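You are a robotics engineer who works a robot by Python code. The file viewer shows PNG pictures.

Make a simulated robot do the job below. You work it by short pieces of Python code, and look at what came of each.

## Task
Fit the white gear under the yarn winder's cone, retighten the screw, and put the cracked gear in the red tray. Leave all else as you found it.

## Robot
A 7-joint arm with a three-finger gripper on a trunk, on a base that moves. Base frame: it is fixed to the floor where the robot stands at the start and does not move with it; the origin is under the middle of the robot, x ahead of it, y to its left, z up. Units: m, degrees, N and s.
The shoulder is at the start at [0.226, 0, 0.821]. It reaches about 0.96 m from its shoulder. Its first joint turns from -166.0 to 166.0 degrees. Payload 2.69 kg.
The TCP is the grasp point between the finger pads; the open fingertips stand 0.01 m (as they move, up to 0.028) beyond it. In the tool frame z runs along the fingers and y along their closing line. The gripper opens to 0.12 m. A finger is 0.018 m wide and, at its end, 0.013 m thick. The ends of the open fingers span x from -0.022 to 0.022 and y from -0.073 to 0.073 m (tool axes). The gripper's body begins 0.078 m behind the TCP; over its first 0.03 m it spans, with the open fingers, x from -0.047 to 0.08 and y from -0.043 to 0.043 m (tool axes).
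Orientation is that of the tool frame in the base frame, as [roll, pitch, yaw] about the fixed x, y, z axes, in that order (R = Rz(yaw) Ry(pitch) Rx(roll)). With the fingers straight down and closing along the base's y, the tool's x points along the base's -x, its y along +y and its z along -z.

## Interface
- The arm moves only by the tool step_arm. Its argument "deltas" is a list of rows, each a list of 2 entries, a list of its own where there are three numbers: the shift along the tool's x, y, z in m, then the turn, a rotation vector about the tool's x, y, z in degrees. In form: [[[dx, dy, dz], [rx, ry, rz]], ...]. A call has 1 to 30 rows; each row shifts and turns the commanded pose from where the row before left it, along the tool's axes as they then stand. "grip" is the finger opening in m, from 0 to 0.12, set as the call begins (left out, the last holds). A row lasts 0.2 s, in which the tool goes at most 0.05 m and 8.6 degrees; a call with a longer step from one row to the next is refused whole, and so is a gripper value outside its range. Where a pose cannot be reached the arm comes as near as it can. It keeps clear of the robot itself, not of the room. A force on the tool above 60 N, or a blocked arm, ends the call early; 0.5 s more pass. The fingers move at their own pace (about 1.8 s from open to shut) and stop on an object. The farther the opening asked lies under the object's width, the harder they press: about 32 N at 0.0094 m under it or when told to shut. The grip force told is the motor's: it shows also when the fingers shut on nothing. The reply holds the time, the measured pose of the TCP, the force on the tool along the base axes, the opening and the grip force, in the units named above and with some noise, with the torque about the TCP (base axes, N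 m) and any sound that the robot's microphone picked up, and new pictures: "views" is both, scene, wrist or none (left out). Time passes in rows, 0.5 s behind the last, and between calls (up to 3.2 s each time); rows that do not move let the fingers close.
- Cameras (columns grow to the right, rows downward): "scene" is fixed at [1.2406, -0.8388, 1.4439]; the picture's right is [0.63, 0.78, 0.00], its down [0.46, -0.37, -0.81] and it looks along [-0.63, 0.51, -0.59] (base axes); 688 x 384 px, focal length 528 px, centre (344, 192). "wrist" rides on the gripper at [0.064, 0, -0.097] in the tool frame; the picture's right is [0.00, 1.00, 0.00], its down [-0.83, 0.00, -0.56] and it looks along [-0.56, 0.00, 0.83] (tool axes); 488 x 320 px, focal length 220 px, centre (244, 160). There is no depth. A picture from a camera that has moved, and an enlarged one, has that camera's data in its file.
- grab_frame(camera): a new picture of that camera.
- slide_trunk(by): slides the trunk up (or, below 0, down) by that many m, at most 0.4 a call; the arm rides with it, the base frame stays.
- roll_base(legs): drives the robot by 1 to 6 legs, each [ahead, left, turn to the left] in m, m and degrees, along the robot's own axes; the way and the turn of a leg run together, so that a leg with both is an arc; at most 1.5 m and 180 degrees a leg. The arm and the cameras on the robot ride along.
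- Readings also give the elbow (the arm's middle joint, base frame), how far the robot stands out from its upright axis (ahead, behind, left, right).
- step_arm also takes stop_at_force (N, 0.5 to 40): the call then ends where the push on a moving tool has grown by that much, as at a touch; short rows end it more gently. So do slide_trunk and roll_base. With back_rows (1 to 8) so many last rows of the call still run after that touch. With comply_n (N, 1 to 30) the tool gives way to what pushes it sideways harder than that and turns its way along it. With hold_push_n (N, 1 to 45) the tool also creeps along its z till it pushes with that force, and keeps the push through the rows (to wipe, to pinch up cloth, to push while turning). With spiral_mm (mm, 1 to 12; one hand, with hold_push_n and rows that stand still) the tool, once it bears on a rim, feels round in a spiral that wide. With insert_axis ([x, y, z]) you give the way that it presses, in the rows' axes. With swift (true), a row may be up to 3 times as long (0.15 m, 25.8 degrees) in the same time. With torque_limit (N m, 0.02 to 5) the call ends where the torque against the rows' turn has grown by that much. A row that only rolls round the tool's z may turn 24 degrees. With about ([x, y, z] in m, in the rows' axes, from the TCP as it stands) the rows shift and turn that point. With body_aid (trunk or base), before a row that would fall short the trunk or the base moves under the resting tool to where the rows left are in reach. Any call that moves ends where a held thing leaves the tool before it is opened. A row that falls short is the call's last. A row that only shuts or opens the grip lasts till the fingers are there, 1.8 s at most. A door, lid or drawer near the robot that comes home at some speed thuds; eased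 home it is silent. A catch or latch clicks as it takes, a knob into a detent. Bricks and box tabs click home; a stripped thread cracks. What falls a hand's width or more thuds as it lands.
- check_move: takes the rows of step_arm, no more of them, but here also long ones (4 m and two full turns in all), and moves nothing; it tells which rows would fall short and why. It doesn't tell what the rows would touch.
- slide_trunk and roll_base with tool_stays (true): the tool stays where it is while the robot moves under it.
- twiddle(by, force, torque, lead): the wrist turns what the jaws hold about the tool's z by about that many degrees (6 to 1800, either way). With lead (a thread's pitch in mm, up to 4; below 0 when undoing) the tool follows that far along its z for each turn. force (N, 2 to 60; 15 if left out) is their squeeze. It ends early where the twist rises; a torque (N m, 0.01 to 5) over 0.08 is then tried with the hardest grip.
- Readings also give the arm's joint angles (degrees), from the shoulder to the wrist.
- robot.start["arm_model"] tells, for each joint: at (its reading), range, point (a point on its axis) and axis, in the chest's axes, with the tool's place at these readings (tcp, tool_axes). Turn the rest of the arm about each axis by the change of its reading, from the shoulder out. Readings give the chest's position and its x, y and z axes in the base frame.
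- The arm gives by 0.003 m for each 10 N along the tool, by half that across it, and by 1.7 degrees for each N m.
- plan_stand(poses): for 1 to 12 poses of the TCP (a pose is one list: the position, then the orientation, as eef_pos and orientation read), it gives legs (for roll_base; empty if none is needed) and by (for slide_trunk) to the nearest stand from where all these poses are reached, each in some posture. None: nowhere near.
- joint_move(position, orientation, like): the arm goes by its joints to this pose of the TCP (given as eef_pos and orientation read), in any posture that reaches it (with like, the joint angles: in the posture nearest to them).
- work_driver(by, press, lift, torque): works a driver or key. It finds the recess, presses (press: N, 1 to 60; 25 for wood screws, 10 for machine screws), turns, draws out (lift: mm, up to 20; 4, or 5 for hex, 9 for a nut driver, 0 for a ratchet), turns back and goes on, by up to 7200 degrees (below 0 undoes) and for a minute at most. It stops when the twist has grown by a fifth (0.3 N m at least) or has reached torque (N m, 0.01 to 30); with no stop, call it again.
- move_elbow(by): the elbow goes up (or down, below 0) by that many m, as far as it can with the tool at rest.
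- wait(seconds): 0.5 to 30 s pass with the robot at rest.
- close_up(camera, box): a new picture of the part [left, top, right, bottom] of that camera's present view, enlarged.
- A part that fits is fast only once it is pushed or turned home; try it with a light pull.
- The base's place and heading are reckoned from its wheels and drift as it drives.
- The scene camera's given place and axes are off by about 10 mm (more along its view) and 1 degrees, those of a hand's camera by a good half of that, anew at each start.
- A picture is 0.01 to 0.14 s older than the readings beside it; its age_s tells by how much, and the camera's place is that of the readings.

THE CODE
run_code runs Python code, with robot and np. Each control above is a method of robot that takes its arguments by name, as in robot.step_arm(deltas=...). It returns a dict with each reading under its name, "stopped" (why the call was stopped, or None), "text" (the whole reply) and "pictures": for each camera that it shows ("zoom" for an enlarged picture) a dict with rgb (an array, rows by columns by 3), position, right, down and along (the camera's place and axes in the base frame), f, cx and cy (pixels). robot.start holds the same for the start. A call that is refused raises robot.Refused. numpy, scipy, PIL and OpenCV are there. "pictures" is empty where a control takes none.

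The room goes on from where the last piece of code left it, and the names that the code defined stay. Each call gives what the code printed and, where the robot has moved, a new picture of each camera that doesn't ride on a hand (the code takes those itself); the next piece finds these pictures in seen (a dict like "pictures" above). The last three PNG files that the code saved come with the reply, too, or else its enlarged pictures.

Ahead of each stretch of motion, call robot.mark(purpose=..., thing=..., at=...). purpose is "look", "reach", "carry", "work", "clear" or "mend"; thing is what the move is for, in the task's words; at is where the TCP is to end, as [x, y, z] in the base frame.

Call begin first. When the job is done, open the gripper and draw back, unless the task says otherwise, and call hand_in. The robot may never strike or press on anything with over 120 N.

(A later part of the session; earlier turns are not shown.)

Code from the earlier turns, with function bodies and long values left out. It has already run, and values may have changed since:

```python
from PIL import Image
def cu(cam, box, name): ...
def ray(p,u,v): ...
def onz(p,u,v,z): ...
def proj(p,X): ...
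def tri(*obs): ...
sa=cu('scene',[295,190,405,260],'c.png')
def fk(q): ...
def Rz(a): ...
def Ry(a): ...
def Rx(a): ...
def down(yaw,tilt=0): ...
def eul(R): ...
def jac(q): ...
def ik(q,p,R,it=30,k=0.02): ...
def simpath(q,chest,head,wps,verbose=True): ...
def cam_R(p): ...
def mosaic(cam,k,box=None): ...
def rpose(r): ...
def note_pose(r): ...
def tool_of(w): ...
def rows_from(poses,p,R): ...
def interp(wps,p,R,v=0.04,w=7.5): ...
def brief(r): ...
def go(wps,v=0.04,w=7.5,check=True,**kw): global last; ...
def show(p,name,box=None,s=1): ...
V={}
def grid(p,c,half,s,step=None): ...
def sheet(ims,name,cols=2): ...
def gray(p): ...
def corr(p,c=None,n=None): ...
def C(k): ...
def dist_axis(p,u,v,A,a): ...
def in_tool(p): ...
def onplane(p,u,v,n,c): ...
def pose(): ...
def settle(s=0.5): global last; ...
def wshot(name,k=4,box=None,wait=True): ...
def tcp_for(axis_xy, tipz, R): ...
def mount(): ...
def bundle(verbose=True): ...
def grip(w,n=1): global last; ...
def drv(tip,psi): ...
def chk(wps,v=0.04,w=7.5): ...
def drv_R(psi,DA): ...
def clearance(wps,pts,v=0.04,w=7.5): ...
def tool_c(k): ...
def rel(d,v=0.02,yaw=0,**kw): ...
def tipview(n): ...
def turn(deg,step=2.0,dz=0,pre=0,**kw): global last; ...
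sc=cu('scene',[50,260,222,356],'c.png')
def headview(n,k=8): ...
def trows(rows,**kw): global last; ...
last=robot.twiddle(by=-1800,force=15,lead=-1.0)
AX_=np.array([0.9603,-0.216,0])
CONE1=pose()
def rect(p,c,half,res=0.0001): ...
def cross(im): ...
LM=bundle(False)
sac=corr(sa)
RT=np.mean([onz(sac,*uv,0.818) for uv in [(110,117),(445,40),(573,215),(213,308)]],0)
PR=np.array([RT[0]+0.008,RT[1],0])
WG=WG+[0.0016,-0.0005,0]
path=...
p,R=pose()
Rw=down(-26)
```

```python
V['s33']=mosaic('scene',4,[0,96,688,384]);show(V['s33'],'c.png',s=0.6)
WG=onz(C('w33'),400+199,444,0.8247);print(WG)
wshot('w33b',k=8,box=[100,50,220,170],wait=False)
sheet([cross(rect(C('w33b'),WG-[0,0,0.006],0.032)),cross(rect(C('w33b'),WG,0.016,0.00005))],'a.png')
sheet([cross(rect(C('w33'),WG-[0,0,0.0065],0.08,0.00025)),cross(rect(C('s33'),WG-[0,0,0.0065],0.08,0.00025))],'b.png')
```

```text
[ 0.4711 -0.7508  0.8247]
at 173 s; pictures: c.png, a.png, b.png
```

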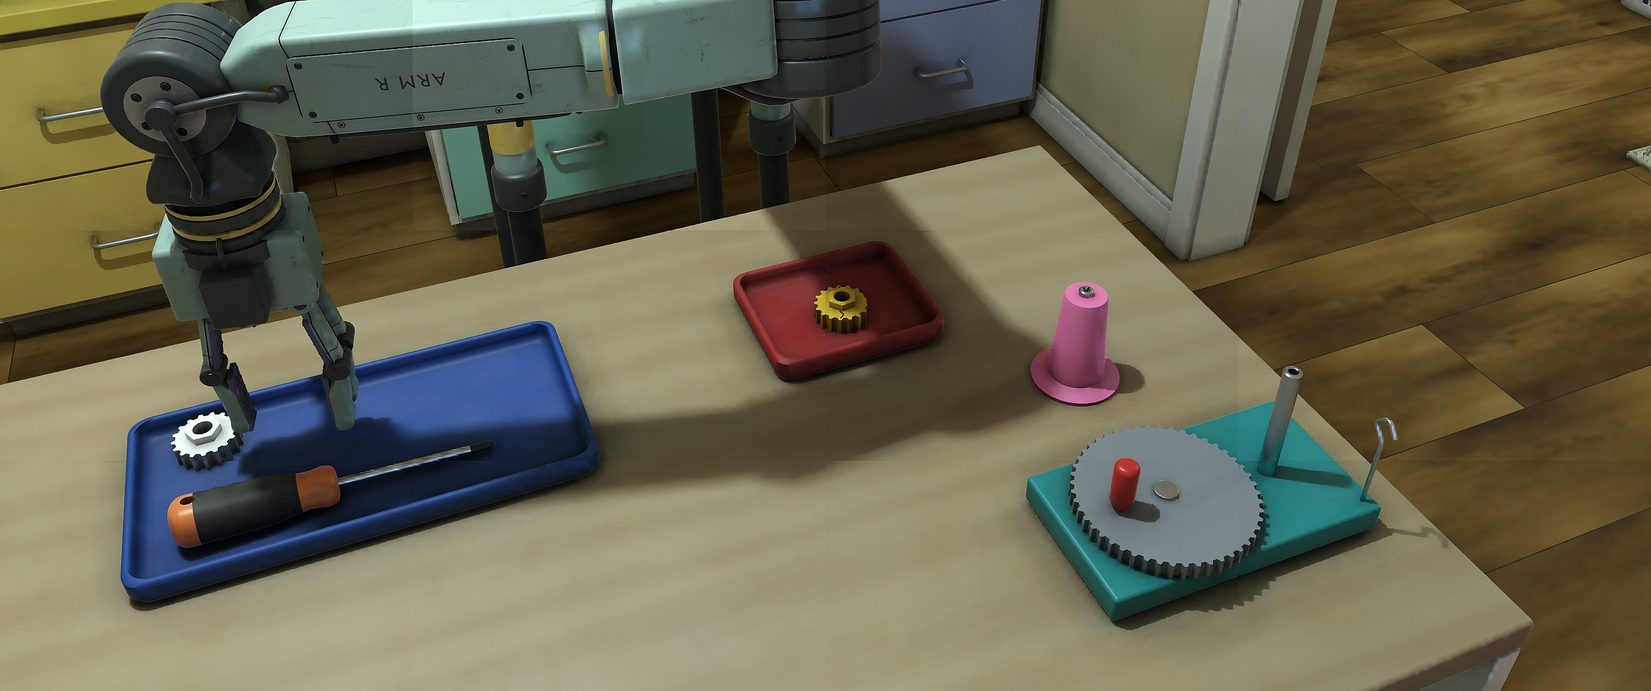

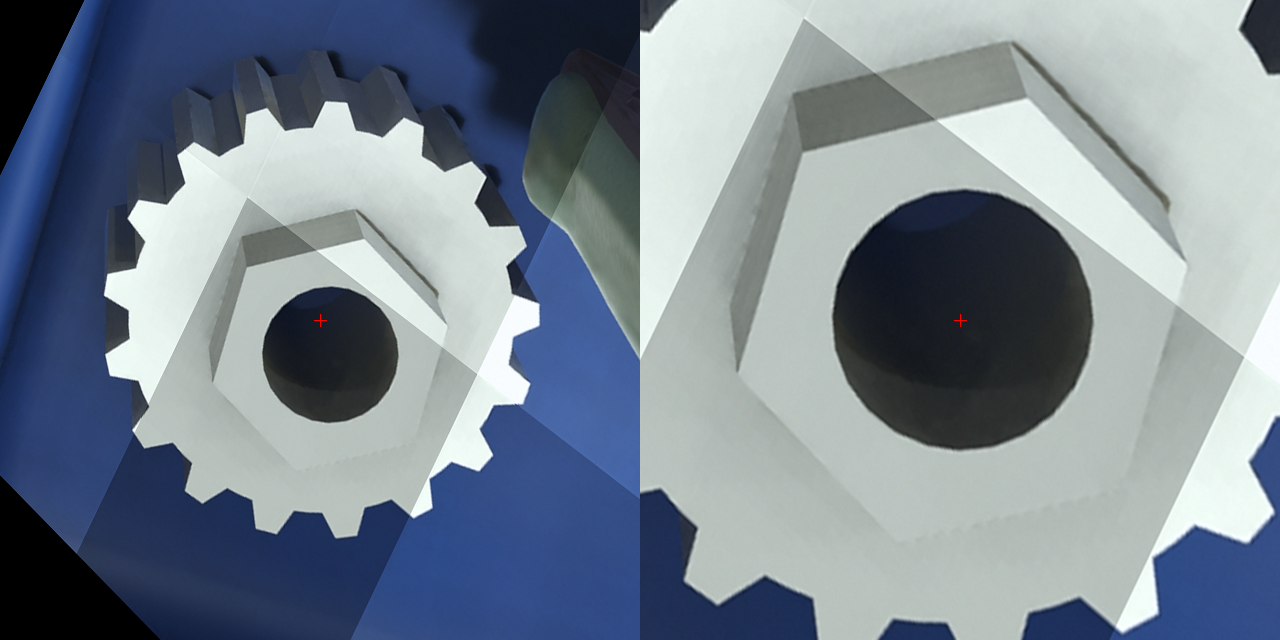

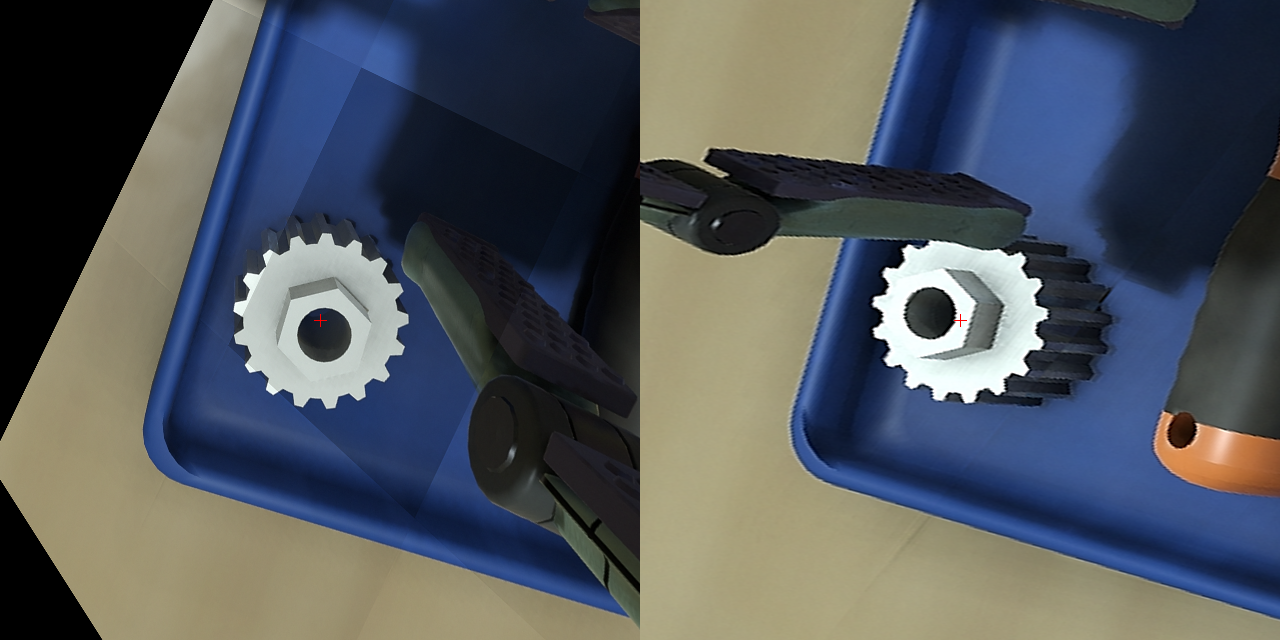

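```python
Rw=down(-25)
robot.mark(purpose='reach',thing='white gear',at=[WG[0],WG[1],0.835])
go([([WG[0],WG[1],0.861],Rw,0.025)],grip=0.051)
wshot('w34',k=8,box=[190,60,310,180])
p,R=pose();print(p)
sheet([cross(rect(C('w34'),[p[0],p[1],0.8187],0.032)),cross(rect(C('w34'),[p[0],p[1],0.8247],0.016,0.00005))],'b.png')
```

```text
pos [0.4732, -0.7491, 0.859] [179.7, 0.2, 154.9] F [-0.3, -0.2, -0.1] T [-0.01, 0.0, 0.03] w 0.0505 gf 0.0 
   q [5.6, 101.5, 89.1, 101.9, 78.7, 88.7, 81.1] elb [0.6452, -0.4312, 1.0962] chz 1.0247 {'stopped': None, 't': 173.9, "joints allow a turn about the tool's z of": [90.0, -260.0]}
[ 0.4732 -0.7489  0.8593]
at 174 s; pictures: scene, b.png
```

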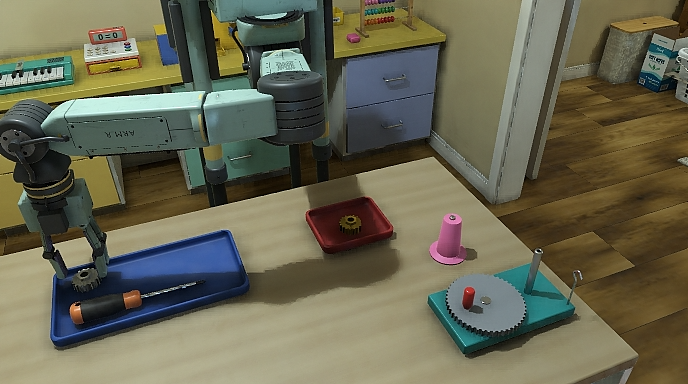

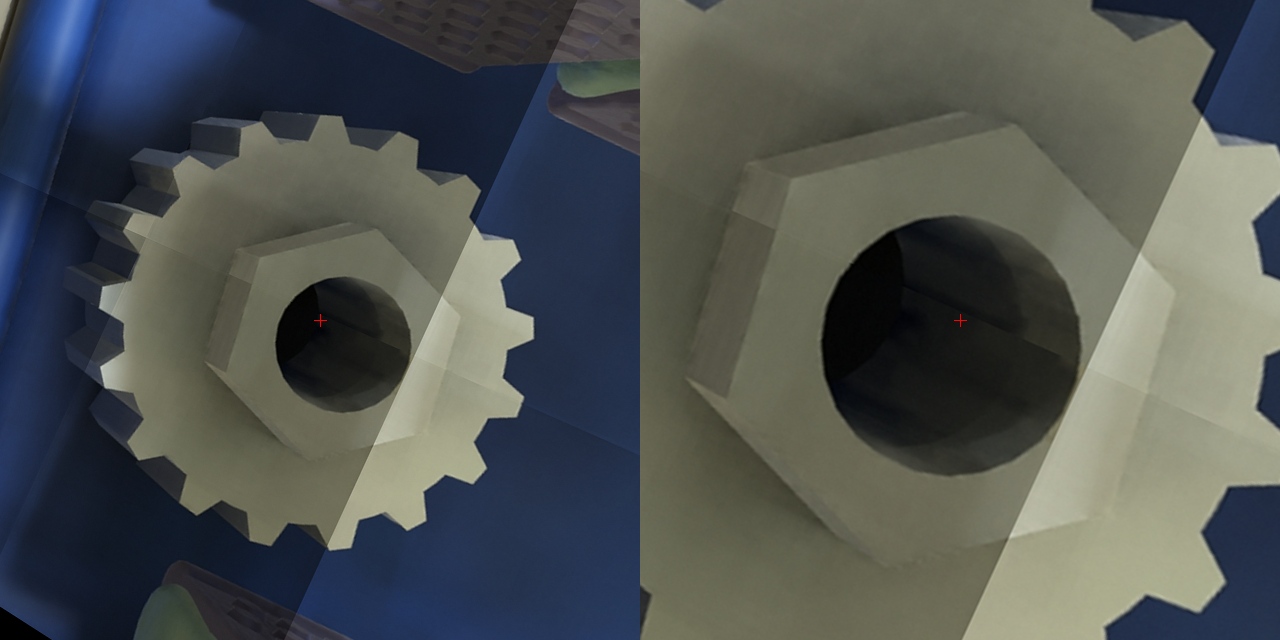

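```python
xy=p*[1,1,0]+[-0.0006,-0.0017,0]
go([(xy+[0,0,0.852],Rw,0.005),(xy+[0,0,0.8358],Rw,0.005)],stop_at_force=5,check=False)
if not last['stopped']: grip(0.0)
wshot('w35',k=8,box=[190,80,310,200]);p,R=pose();WPICK=(p,R)
def trect(k,z,half,res):   # view in tool frame: x right, y up (mirrored, as z points away)
    return cross(rect(in_tool(V[k]),[0,0,z],half,res))
ZB=p[2]-0.8247;print(ZB)
sheet([trect('w35',ZB+0.006,0.032,0.0001),trect('w35',ZB,0.016,0.00005),trect('w32',ZB+0.006,0.032,0.0001),trect('w32',ZB,0.016,0.00005)],'b.png')
```

```text
pos [0.4722, -0.7521, 0.8371] [179.8, -0.2, 155.4] F [0.1, -0.2, -0.5] T [0.0, 0.0, -0.01] w 0.0505 gf 0.1 
   q [6.1, 99.8, 91.1, 101.7, 80.3, 87.1, 80.6] elb [0.6444, -0.4336, 1.0844] chz 1.0247 {'stopped': None, 't': 175.9, "joints allow a turn about the tool's z of": [90.0, -260.0]}
pos [0.4722, -0.7521, 0.8373] [179.9, -0.2, 155.4] F [0.7, -0.3, 0.3] T [0.01, 0.0, 0.02] w 0.0396 gf 30.6 
   q [6.0, 99.8, 91.0, 101.7, 80.3, 87.1, 80.6] elb [0.6459, -0.4352, 1.0857] chz 1.0247 {'stopped': None, 't': 176.9, 'mean force': [0.06, 0.03, 0.06], "joints allow a turn about the tool's z of": [90.0, -260.0]}
0.012407399539884123
at 177 s; pictures: scene, b.png
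```

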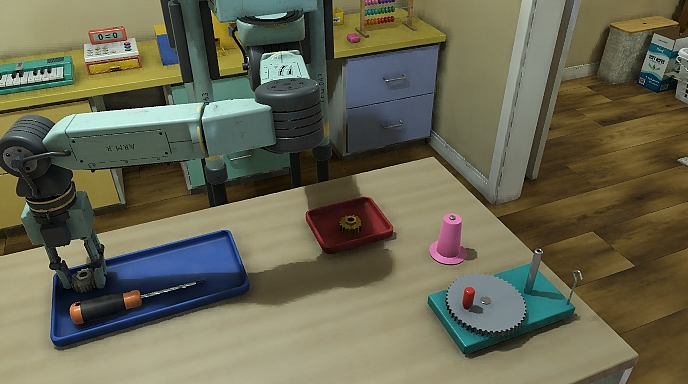

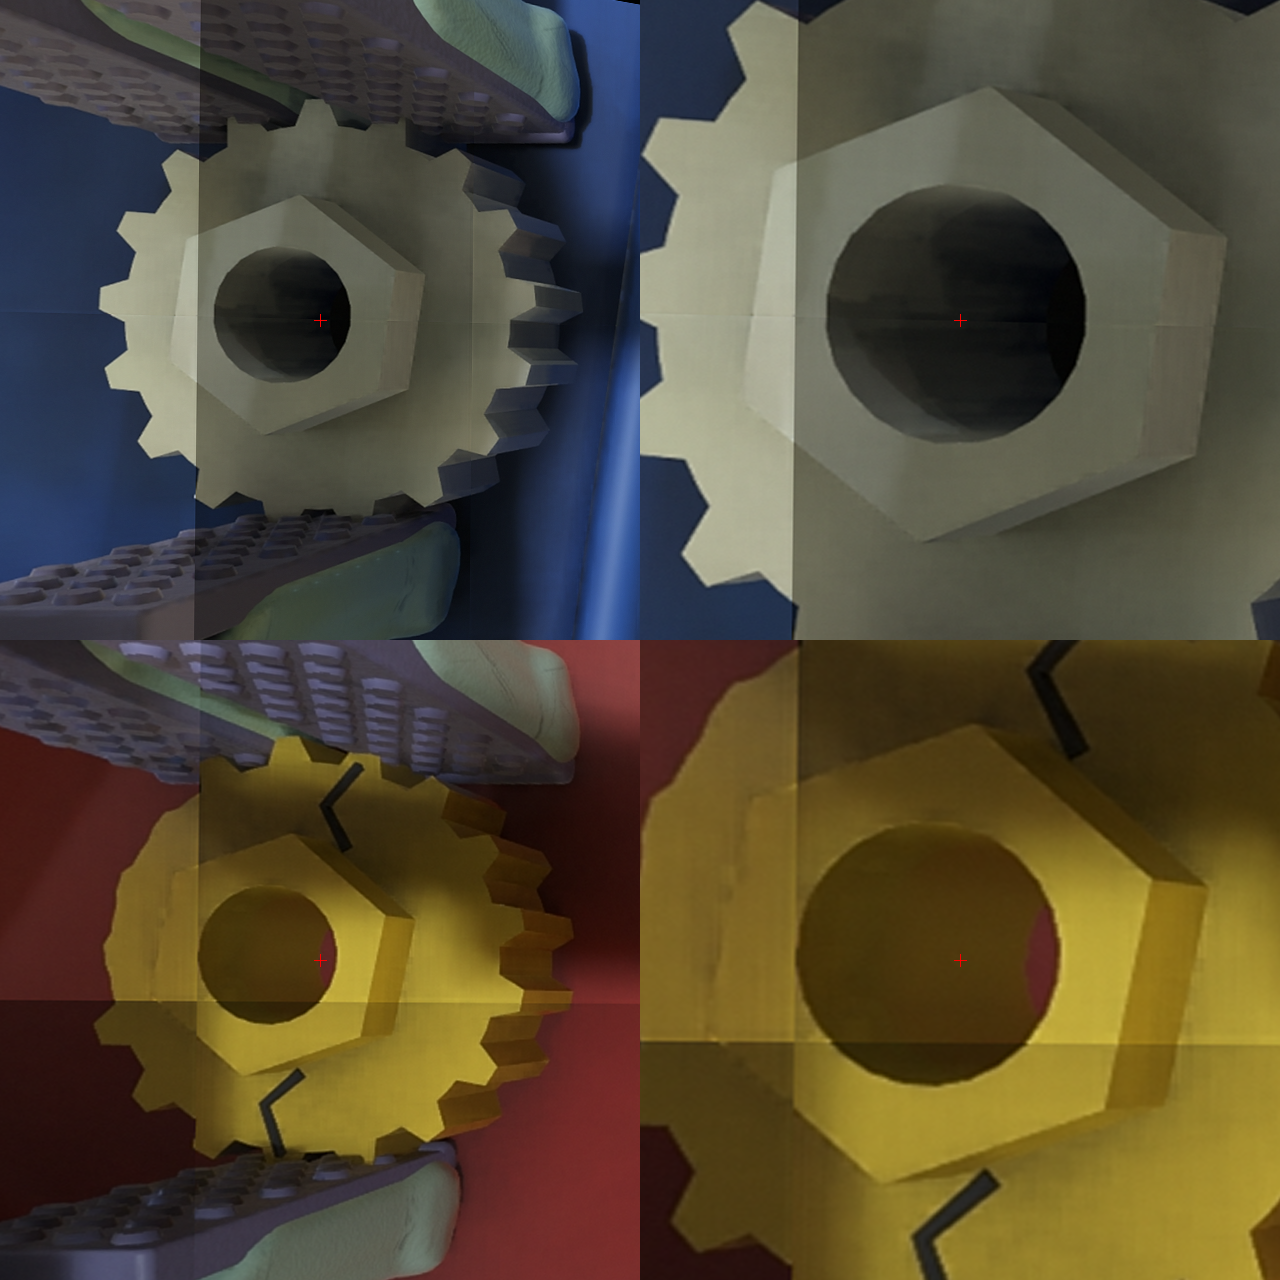

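```python
Rm_=down(56.8);GT=np.array([-0.0002,0.00033,0])
SH=np.array([0.960,-0.2158,0])
robot.mark(purpose='carry',thing='white gear',at=(SH+[0,0,0.854]).tolist())
p,R=pose()
go([(p+[0,0,0.012],R,0.012),(p+[0.003,0.003,0.045],R,0.035),([0.70,-0.50,0.95],down(15)),(SH+[-0.03,-0.035,0.968],Rm_),(SH+[0,0,0.958],Rm_,0.025)],w=8.4)
wshot('w36');show(V['w36'],'a.png',box=(600,0,1500,900))
V['s36']=mosaic('scene',8,[490,210,576,306]);show(V['s36'],'b.png')
sheet([cross(rect(C('w36'),SH+[-0.01,-0.03,0.8215],0.032)),cross(rect(C('w30'),SH+[-0.01,-0.03,0.8215],0.032))],'c.png')
print(pose(),V['w30']['tool'])
```

```text
pos [0.9604, -0.2146, 0.9557] [179.9, -0.2, -123.3] F [-0.5, -0.5, 0.3] T [0.02, 0.0, -0.03] w 0.0396 gf 30.3 
   q [-53.2, 103.8, 84.2, 61.8, 80.2, 101.7, 96.3] elb [0.6314, -0.0873, 1.1128] chz 1.0247 {'stopped': None, 't': 182.5, "joints allow a turn about the tool's z of": [70.0, -270.0]}
(array([ 0.959 , -0.2144,  0.9563]), array([[-0.5513, -0.8343, -0.0046],
       [-0.8343,  0.5513,  0.0005],
       [ 0.0021,  0.0042, -1.    ]])) (array([ 0.96  , -0.2146,  0.9567]), array([[-0.4865, -0.8737, -0.0004],
       [-0.8737,  0.4865,  0.0005],
       [-0.0003,  0.0006, -1.    ]]))
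at 183 s; pictures: scene, a.png, b.png, c.png
```

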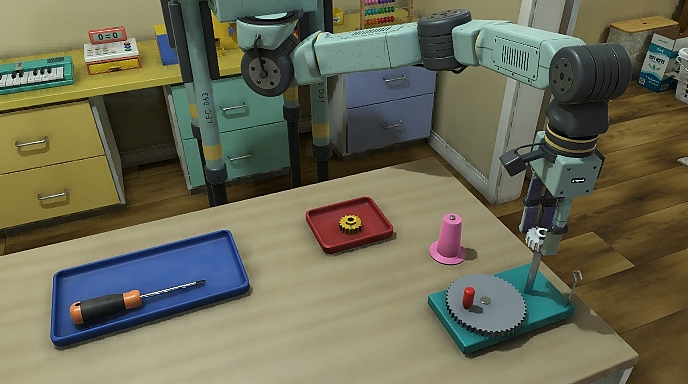

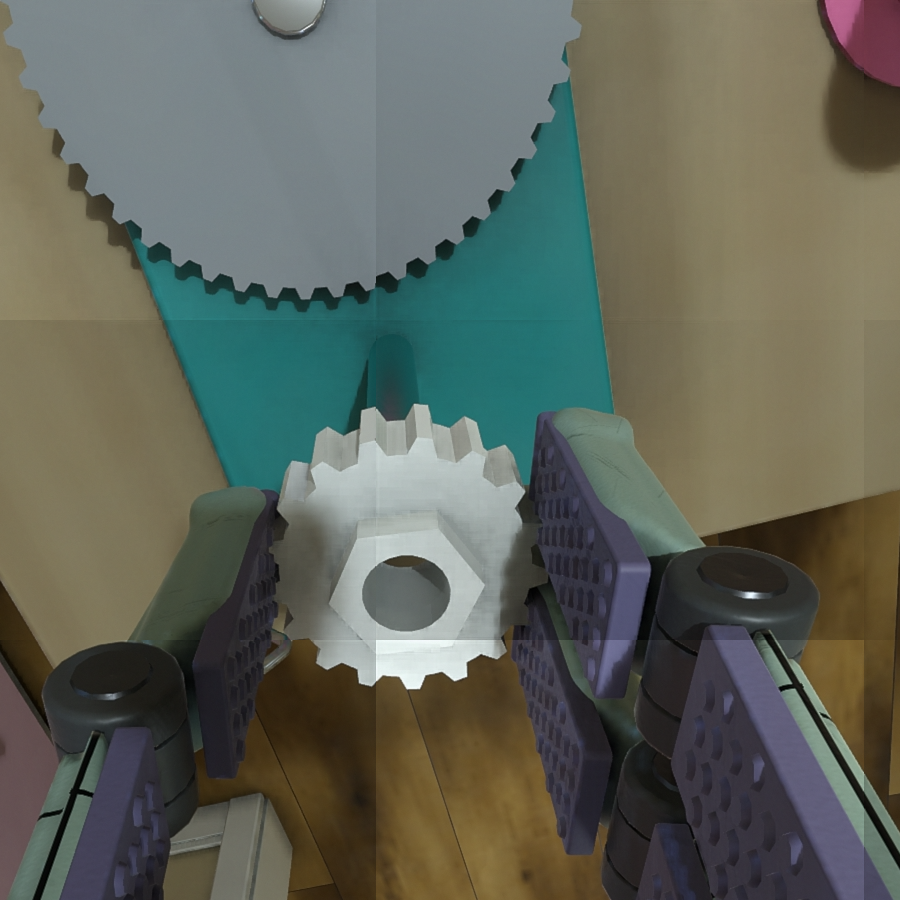

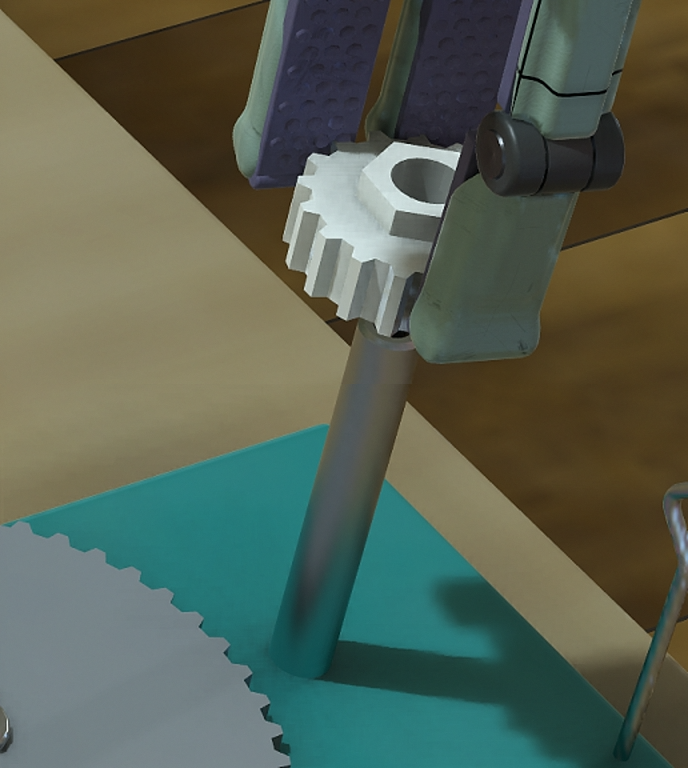

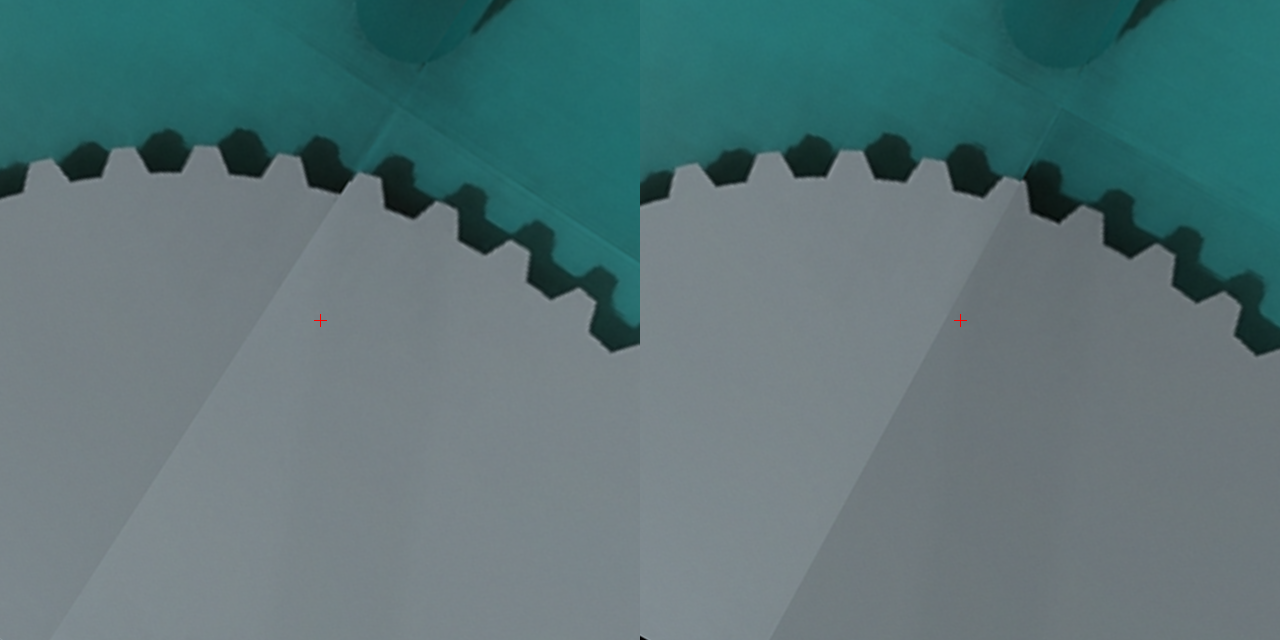

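```python
p,R=pose()
b=onz(C('s36'),425.5,179.5,p[2]-ZB);print('bore by scene',b,'by arm',p+R@(GT+[0,0,ZB]),'shaft',LM['shaft'])
robot.mark(purpose='work',thing='white gear',at=(SH+[0,0,0.854]).tolist())
xy=p*[1,1,0]+[0.0009,-0.0002,0]
go([(xy+[0,0,0.947],Rm_,0.004),(xy+[0,0,0.934],Rm_,0.0015)],stop_at_force=4,check=False)
wshot('w37');show(V['w37'],'a.png',box=(600,0,1500,900));brief(last)
V['s37']=mosaic('scene',8,[490,210,576,306]);show(V['s37'],'b.png')
```

```text
bore by scene [ 0.958  -0.2143  0.9439] by arm [ 0.9588 -0.2141  0.9439] shaft [ 0.9598 -0.2155  0.9096]
pos [0.9615, -0.2167, 0.9409] [-179.9, -0.1, -122.8] F [-3.6, 1.5, 0.0] T [0.01, 0.1, -0.02] w 0.0396 gf 30.5 
   q [-53.6, 102.6, 84.7, 63.1, 80.8, 100.2, 95.3] elb [0.631, -0.0861, 1.1068] chz 1.0247 {'stopped': "stopped in row 10: the force on the tool changed by as much as was asked; the commanded pose now lies on the row's line, as far along as the tool got", 't': 185.5, "joints allow a turn about the tool's z of": [70.0, -270.0], 'stopped in row 10': "the force on the tool changed by as much as was asked; the commanded pose now lies on the row's line, as far along as the tool got"}
pos [0.9615, -0.2167, 0.9409] [-179.9, -0.1, -122.8] F [-2.0, 2.0, -0.4] T [0.05, 0.06, -0.02] w 0.0396 gf 30.7 
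   q [-53.7, 102.6, 84.7, 63.1, 80.8, 100.2, 95.3] elb [0.631, -0.0861, 1.1068] chz 1.0247 {'stopped': None, 't': 186.0, 'mean force': [-2.51, 1.39, -0.59]}
at 186 s; pictures: scene, a.png, b.png
```

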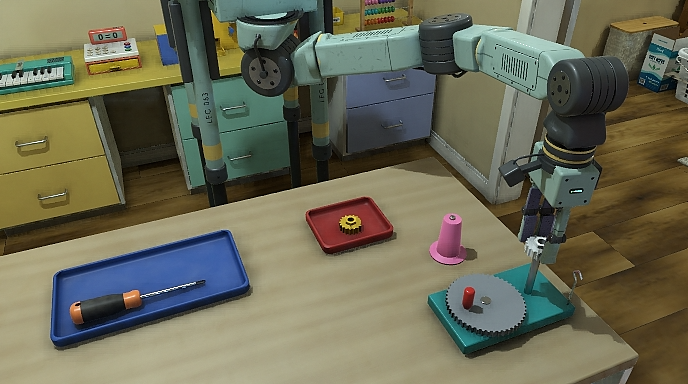

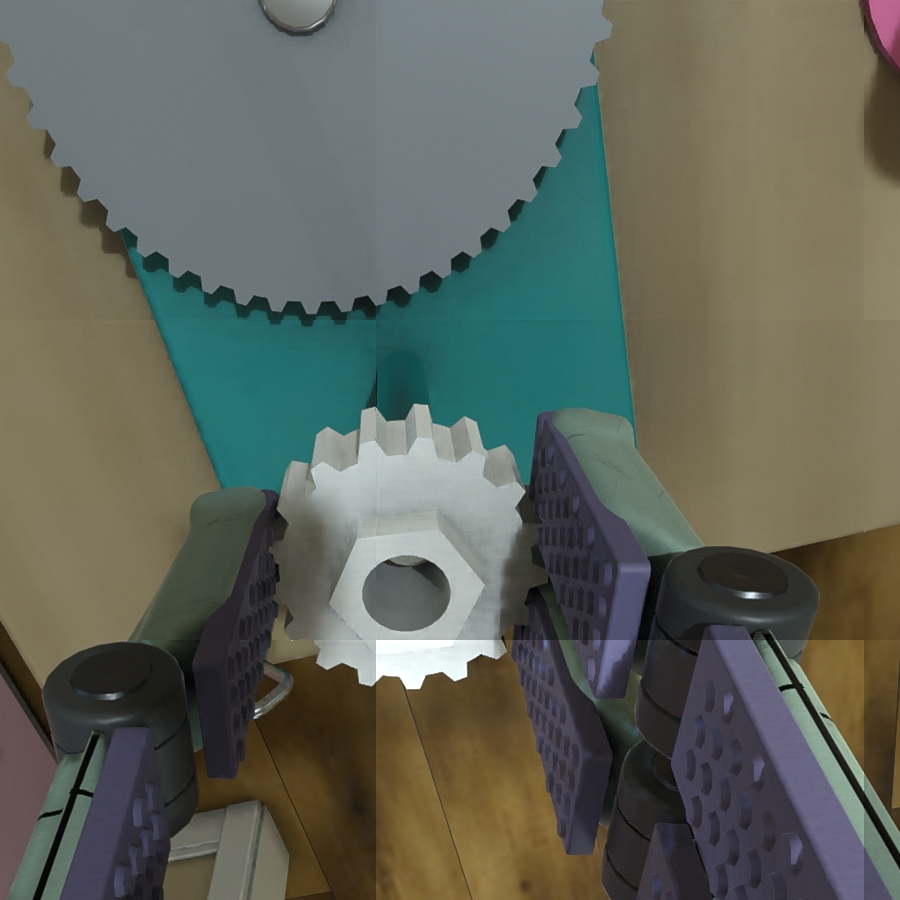

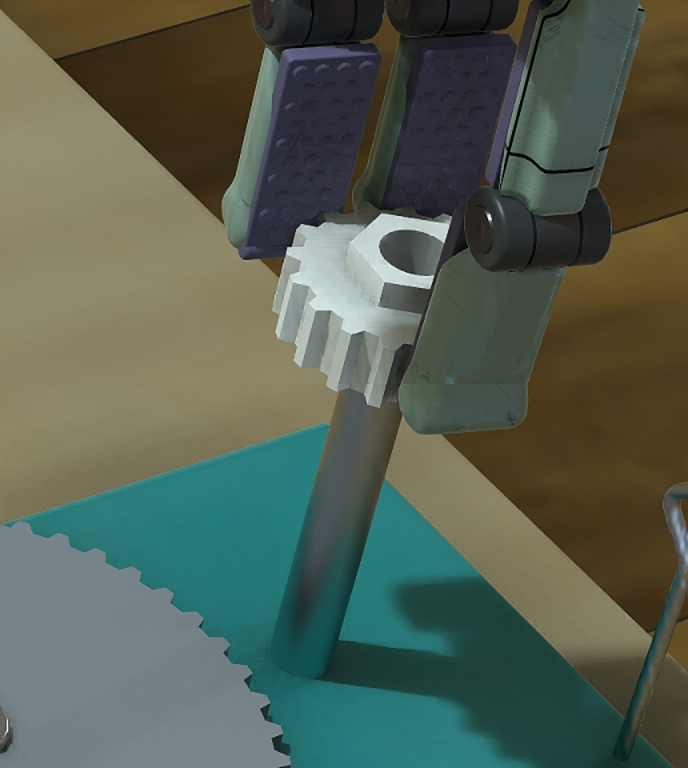

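```python
p,R=pose()
xy=p*[1,1,0]+[-0.0009,0.0005,0]
go([(xy+[0,0,p[2]-0.002],R,0.003),(xy+[0,0,0.871],R,0.005)],stop_at_force=7,check=False)
wshot('w38',k=8,box=[190,70,310,190]);brief(last);show(V['w38'],'a.png')
p,R=pose()
sheet([cross(rect(C('w38'),SH+[-0.006,-0.019,0.8352],0.016,0.00005)),cross(rect(C('w38'),SH+[-0.006,-0.019,p[2]-ZB-0.0065],0.016,0.00005))],'c.png')
```

```text
pos [0.9618, -0.2166, 0.8714] [-179.8, -0.1, -123.0] F [-1.4, 0.8, 0.7] T [0.01, 0.0, -0.01] w 0.0396 gf 30.4 
   q [-55.6, 97.4, 87.8, 67.9, 83.8, 94.6, 93.5] elb [0.6296, -0.0708, 1.0726] chz 1.0247 {'stopped': None, 't': 189.4, "joints allow a turn about the tool's z of": [70.0, -270.0]}
pos [0.9618, -0.2166, 0.8714] [-179.8, -0.2, -123.0] F [0.0, 1.3, -0.6] T [0.03, 0.06, -0.01] w 0.0396 gf 30.8 
   q [-55.6, 97.4, 87.7, 67.9, 83.7, 94.6, 93.5] elb [0.6296, -0.0708, 1.0726] chz 1.0247 {'stopped': None, 't': 189.9, 'mean force': [-0.31, 0.98, -0.63]}
at 190 s; pictures: scene, a.png, c.png
```

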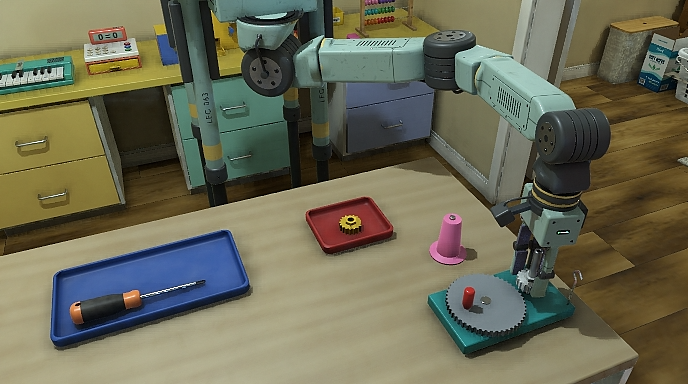

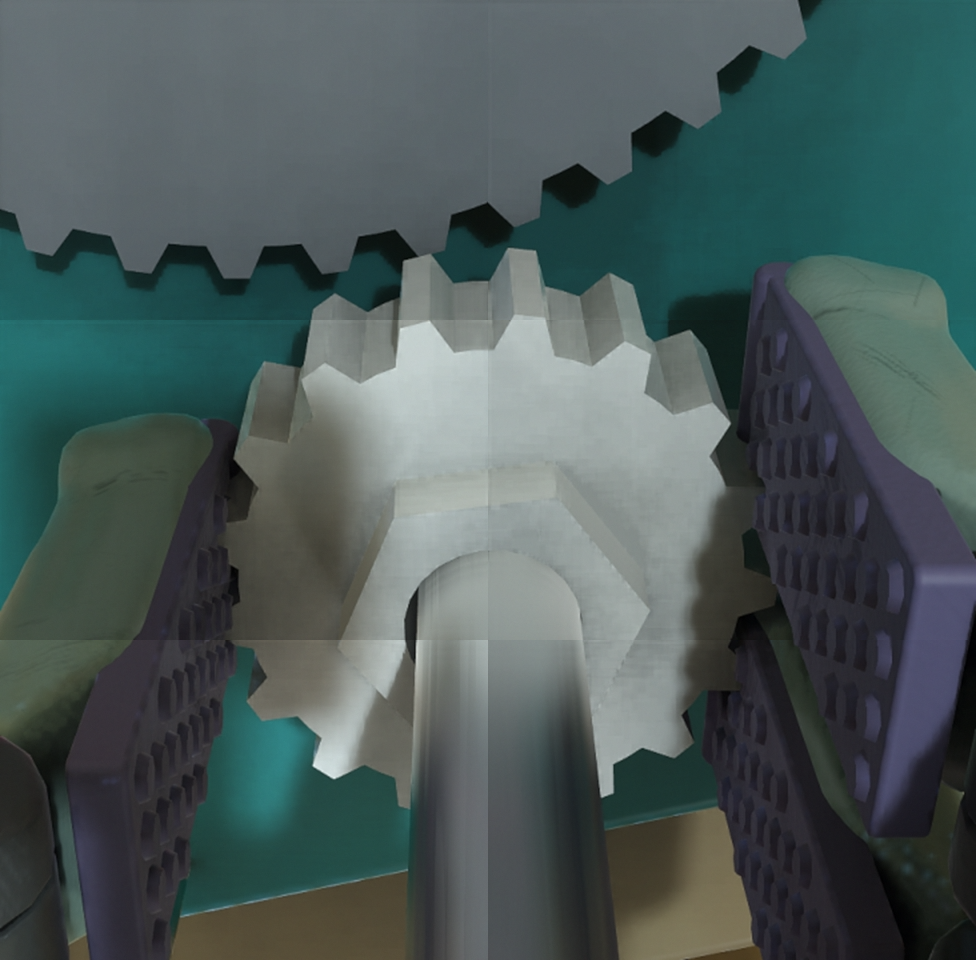

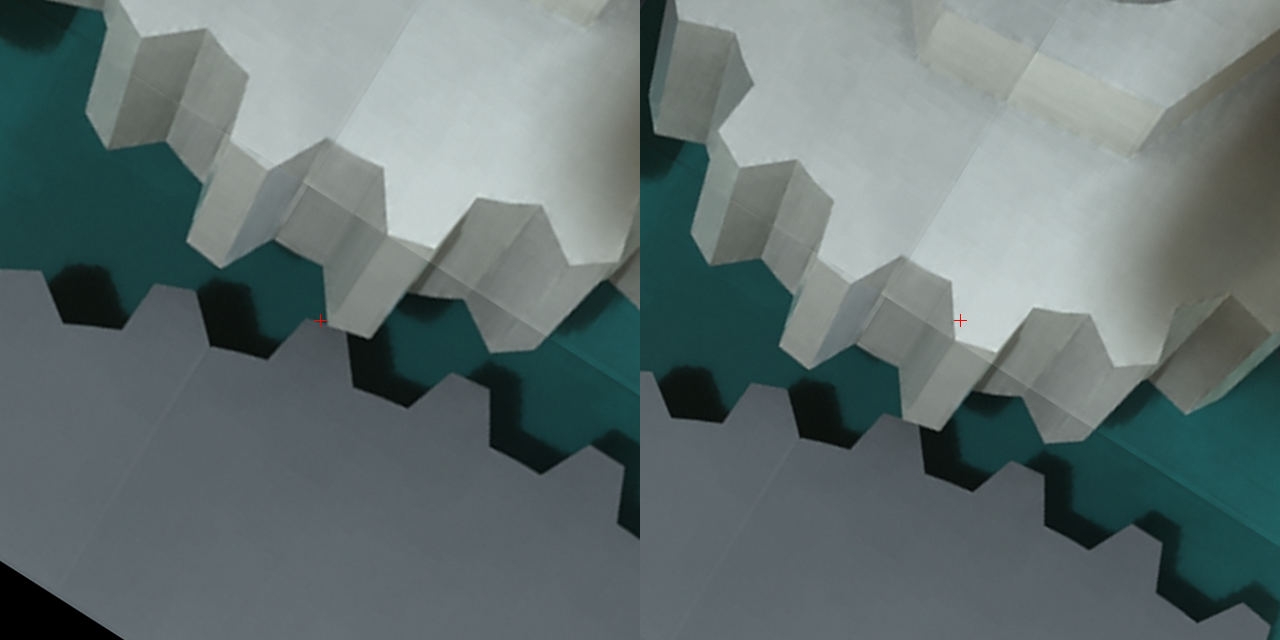

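```python
p,R=pose();R2=Rz(7)@R;xy=p*[1,1,0]+[-0.0003,0.0004,0]
go([(xy+[0,0,p[2]-0.002],R2,0.001),(xy+[0,0,0.858],R2,0.003),(xy+[0,0,0.850],R2,0.0015)],stop_at_force=6,check=False)
wshot('w39',k=8,box=[190,70,310,190]);brief(last);show(V['w39'],'a.png')
V['s39']=mosaic('scene',8,[480,230,566,326]);sheet([Image.fromarray(V['s39']['rgb']),Image.fromarray(V['s27']['rgb'])],'b.png')
```

```text
pos [0.9599, -0.2151, 0.8555] [-179.8, -0.1, -116.2] F [-0.6, 0.4, 0.1] T [0.0, -0.04, -0.01] w 0.0396 gf 30.3 
   q [-55.8, 96.3, 88.8, 68.6, 84.4, 93.1, 86.5] elb [0.631, -0.0661, 1.0673] chz 1.0247 {'stopped': "stopped in row 13: the force on the tool changed by as much as was asked; the commanded pose now lies on the row's line, as far along as the tool got", 't': 193.3, "joints allow a turn about the tool's z of": [80.0, -260.0], 'stopped in row 13': "the force on the tool changed by as much as was asked; the commanded pose now lies on the row's line, as far along as the tool got"}
pos [0.9599, -0.2151, 0.8555] [-179.8, -0.1, -116.2] F [0.0, 0.5, 0.1] T [0.01, 0.01, -0.03] w 0.0396 gf 30.4 
   q [-55.8, 96.3, 88.8, 68.6, 84.4, 93.1, 86.5] elb [0.631, -0.0661, 1.0673] chz 1.0247 {'stopped': None, 't': 193.8, 'mean force': [0.15, 0.19, 0.16]}
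at 194 s; pictures: scene, a.png, b.png
```

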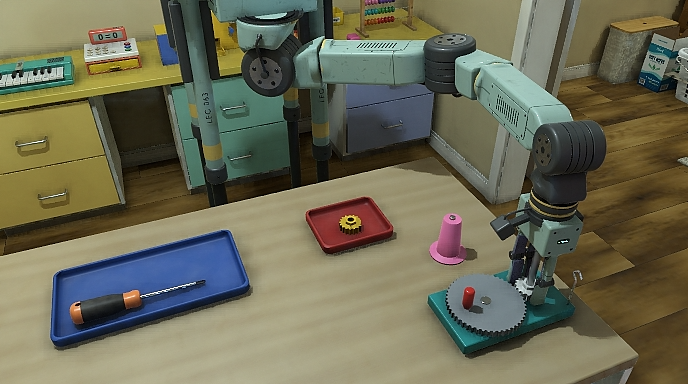

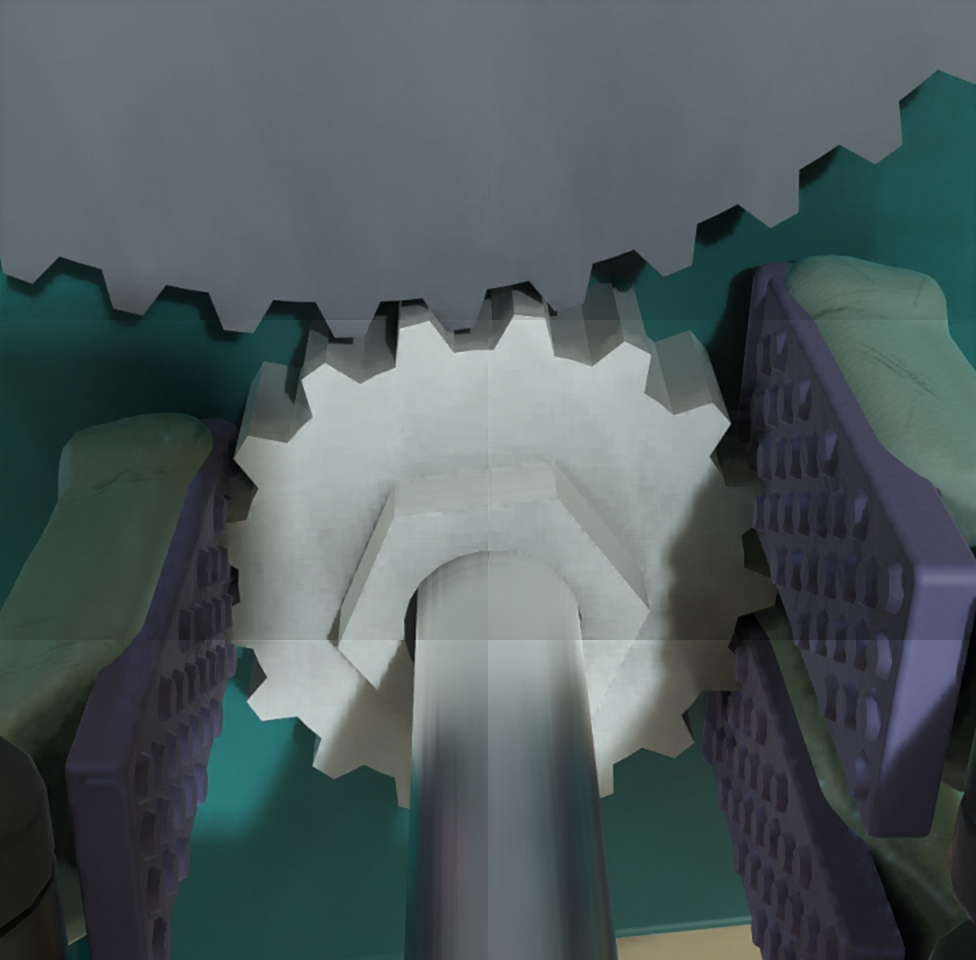

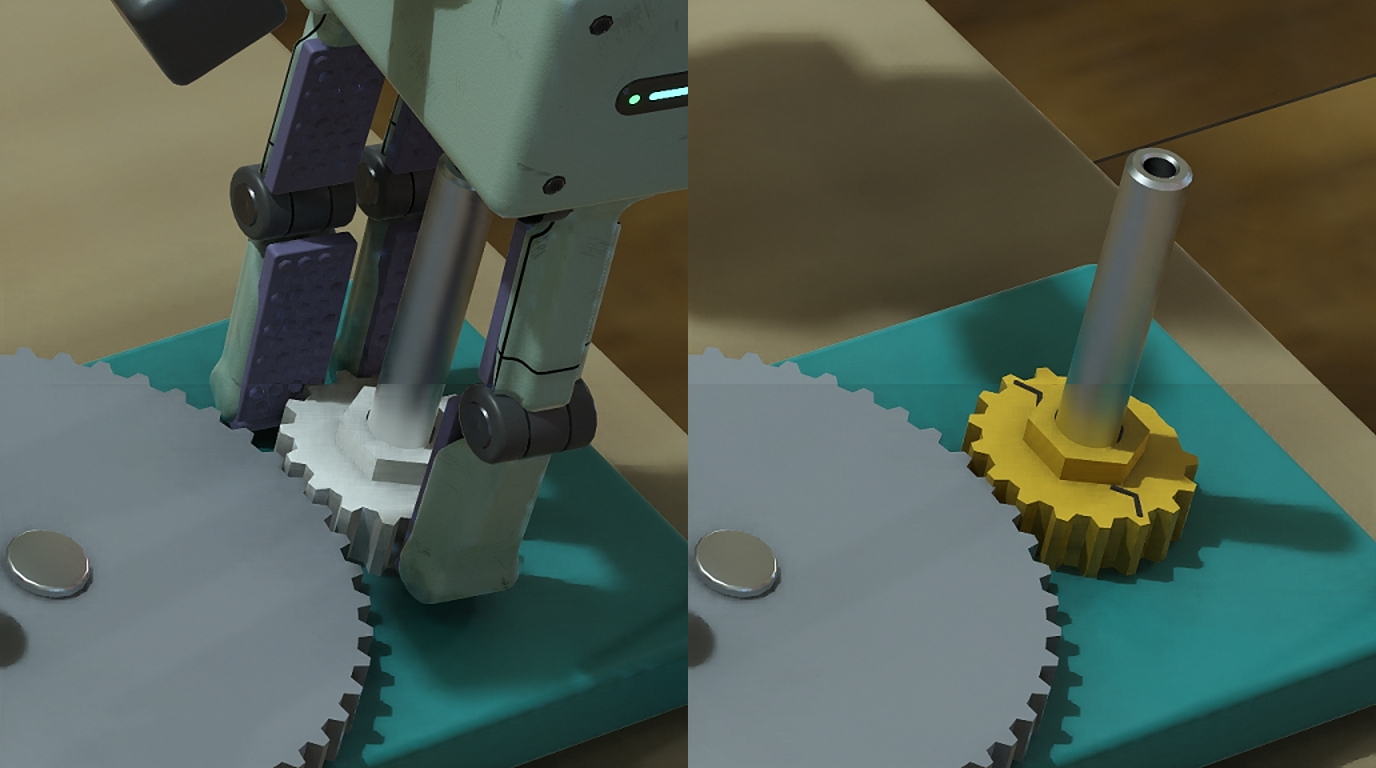

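```python
robot.mark(purpose='clear',thing='white gear',at=(SH+[0,0,0.955]).tolist())
grip(0.052)
p,R=pose()
PC=CONE1[0]+CONE1[1]@np.array([0,0.0005,0]);print(PC)
go([(p+[0,0,0.02],R,0.02),(p+[0,0,0.10],R)])
robot.mark(purpose='reach',thing="yarn winder's cone",at=PC.tolist())
Rk=down(64)
go([([0.87,-0.218,0.955],Rk),(PC*[1,1,0]+[0.008,0,0.93],Rk),(PC*[1,1,0]+[0,0,0.912],Rk,0.02)])
wshot('w40');show(V['w40'],'a.png',box=(600,0,1500,900))
p,R=pose();print(p)
V['s40']=mosaic('scene',8,[480,230,566,326]);sheet([Image.fromarray(V['s40']['rgb']),Image.fromarray(V['s27']['rgb'])],'b.png')
sheet([cross(rect(C('w40'),[p[0],p[1],0.8782],0.02,0.0000625)),cross(rect(C('s40'),AX_+[0,0,0.8432],0.016,0.00005))],'c.png')
```

```text
pos [0.9599, -0.2151, 0.8555] [-179.8, -0.2, -116.2] F [0.7, -0.6, -0.3] T [0.02, 0.03, -0.03] w 0.0516 gf 0.1 
   q [-55.8, 96.3, 88.8, 68.6, 84.4, 93.1, 86.5] elb [0.631, -0.0661, 1.0673] chz 1.0247 {'stopped': None, 't': 194.6, 'mean force': [-0.2, 0.23, 0.28], "joints allow a turn about the tool's z of": [80.0, -260.0]}
[ 0.7995 -0.2207  0.8801]
pos [0.9635, -0.2144, 0.9544] [-179.7, -0.2, -116.1] F [-0.2, -0.6, -0.8] T [0.02, -0.01, 0.01] w 0.0516 gf 0.0 
   q [-53.2, 103.9, 84.6, 61.8, 79.9, 100.9, 89.3] elb [0.6337, -0.0865, 1.1168] chz 1.0247 {'stopped': None, 't': 195.9, "joints allow a turn about the tool's z of": [80.0, -270.0]}
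pos [0.7978, -0.2214, 0.9124] [-180.0, 0.4, -115.7] F [-0.7, 0.2, 1.0] T [-0.02, -0.02, 0.0] w 0.0516 gf 0.1 
   q [-77.3, 101.5, 80.0, 107.5, 76.4, 95.9, 67.1] elb [0.5328, 0.0237, 1.1024] chz 1.0247 {'stopped': None, 't': 197.6, "joints allow a turn about the tool's z of": [100.0, -140.0]}
[ 0.7971 -0.2206  0.9118]
at 198 s; pictures: scene, a.png, b.png, c.png
```

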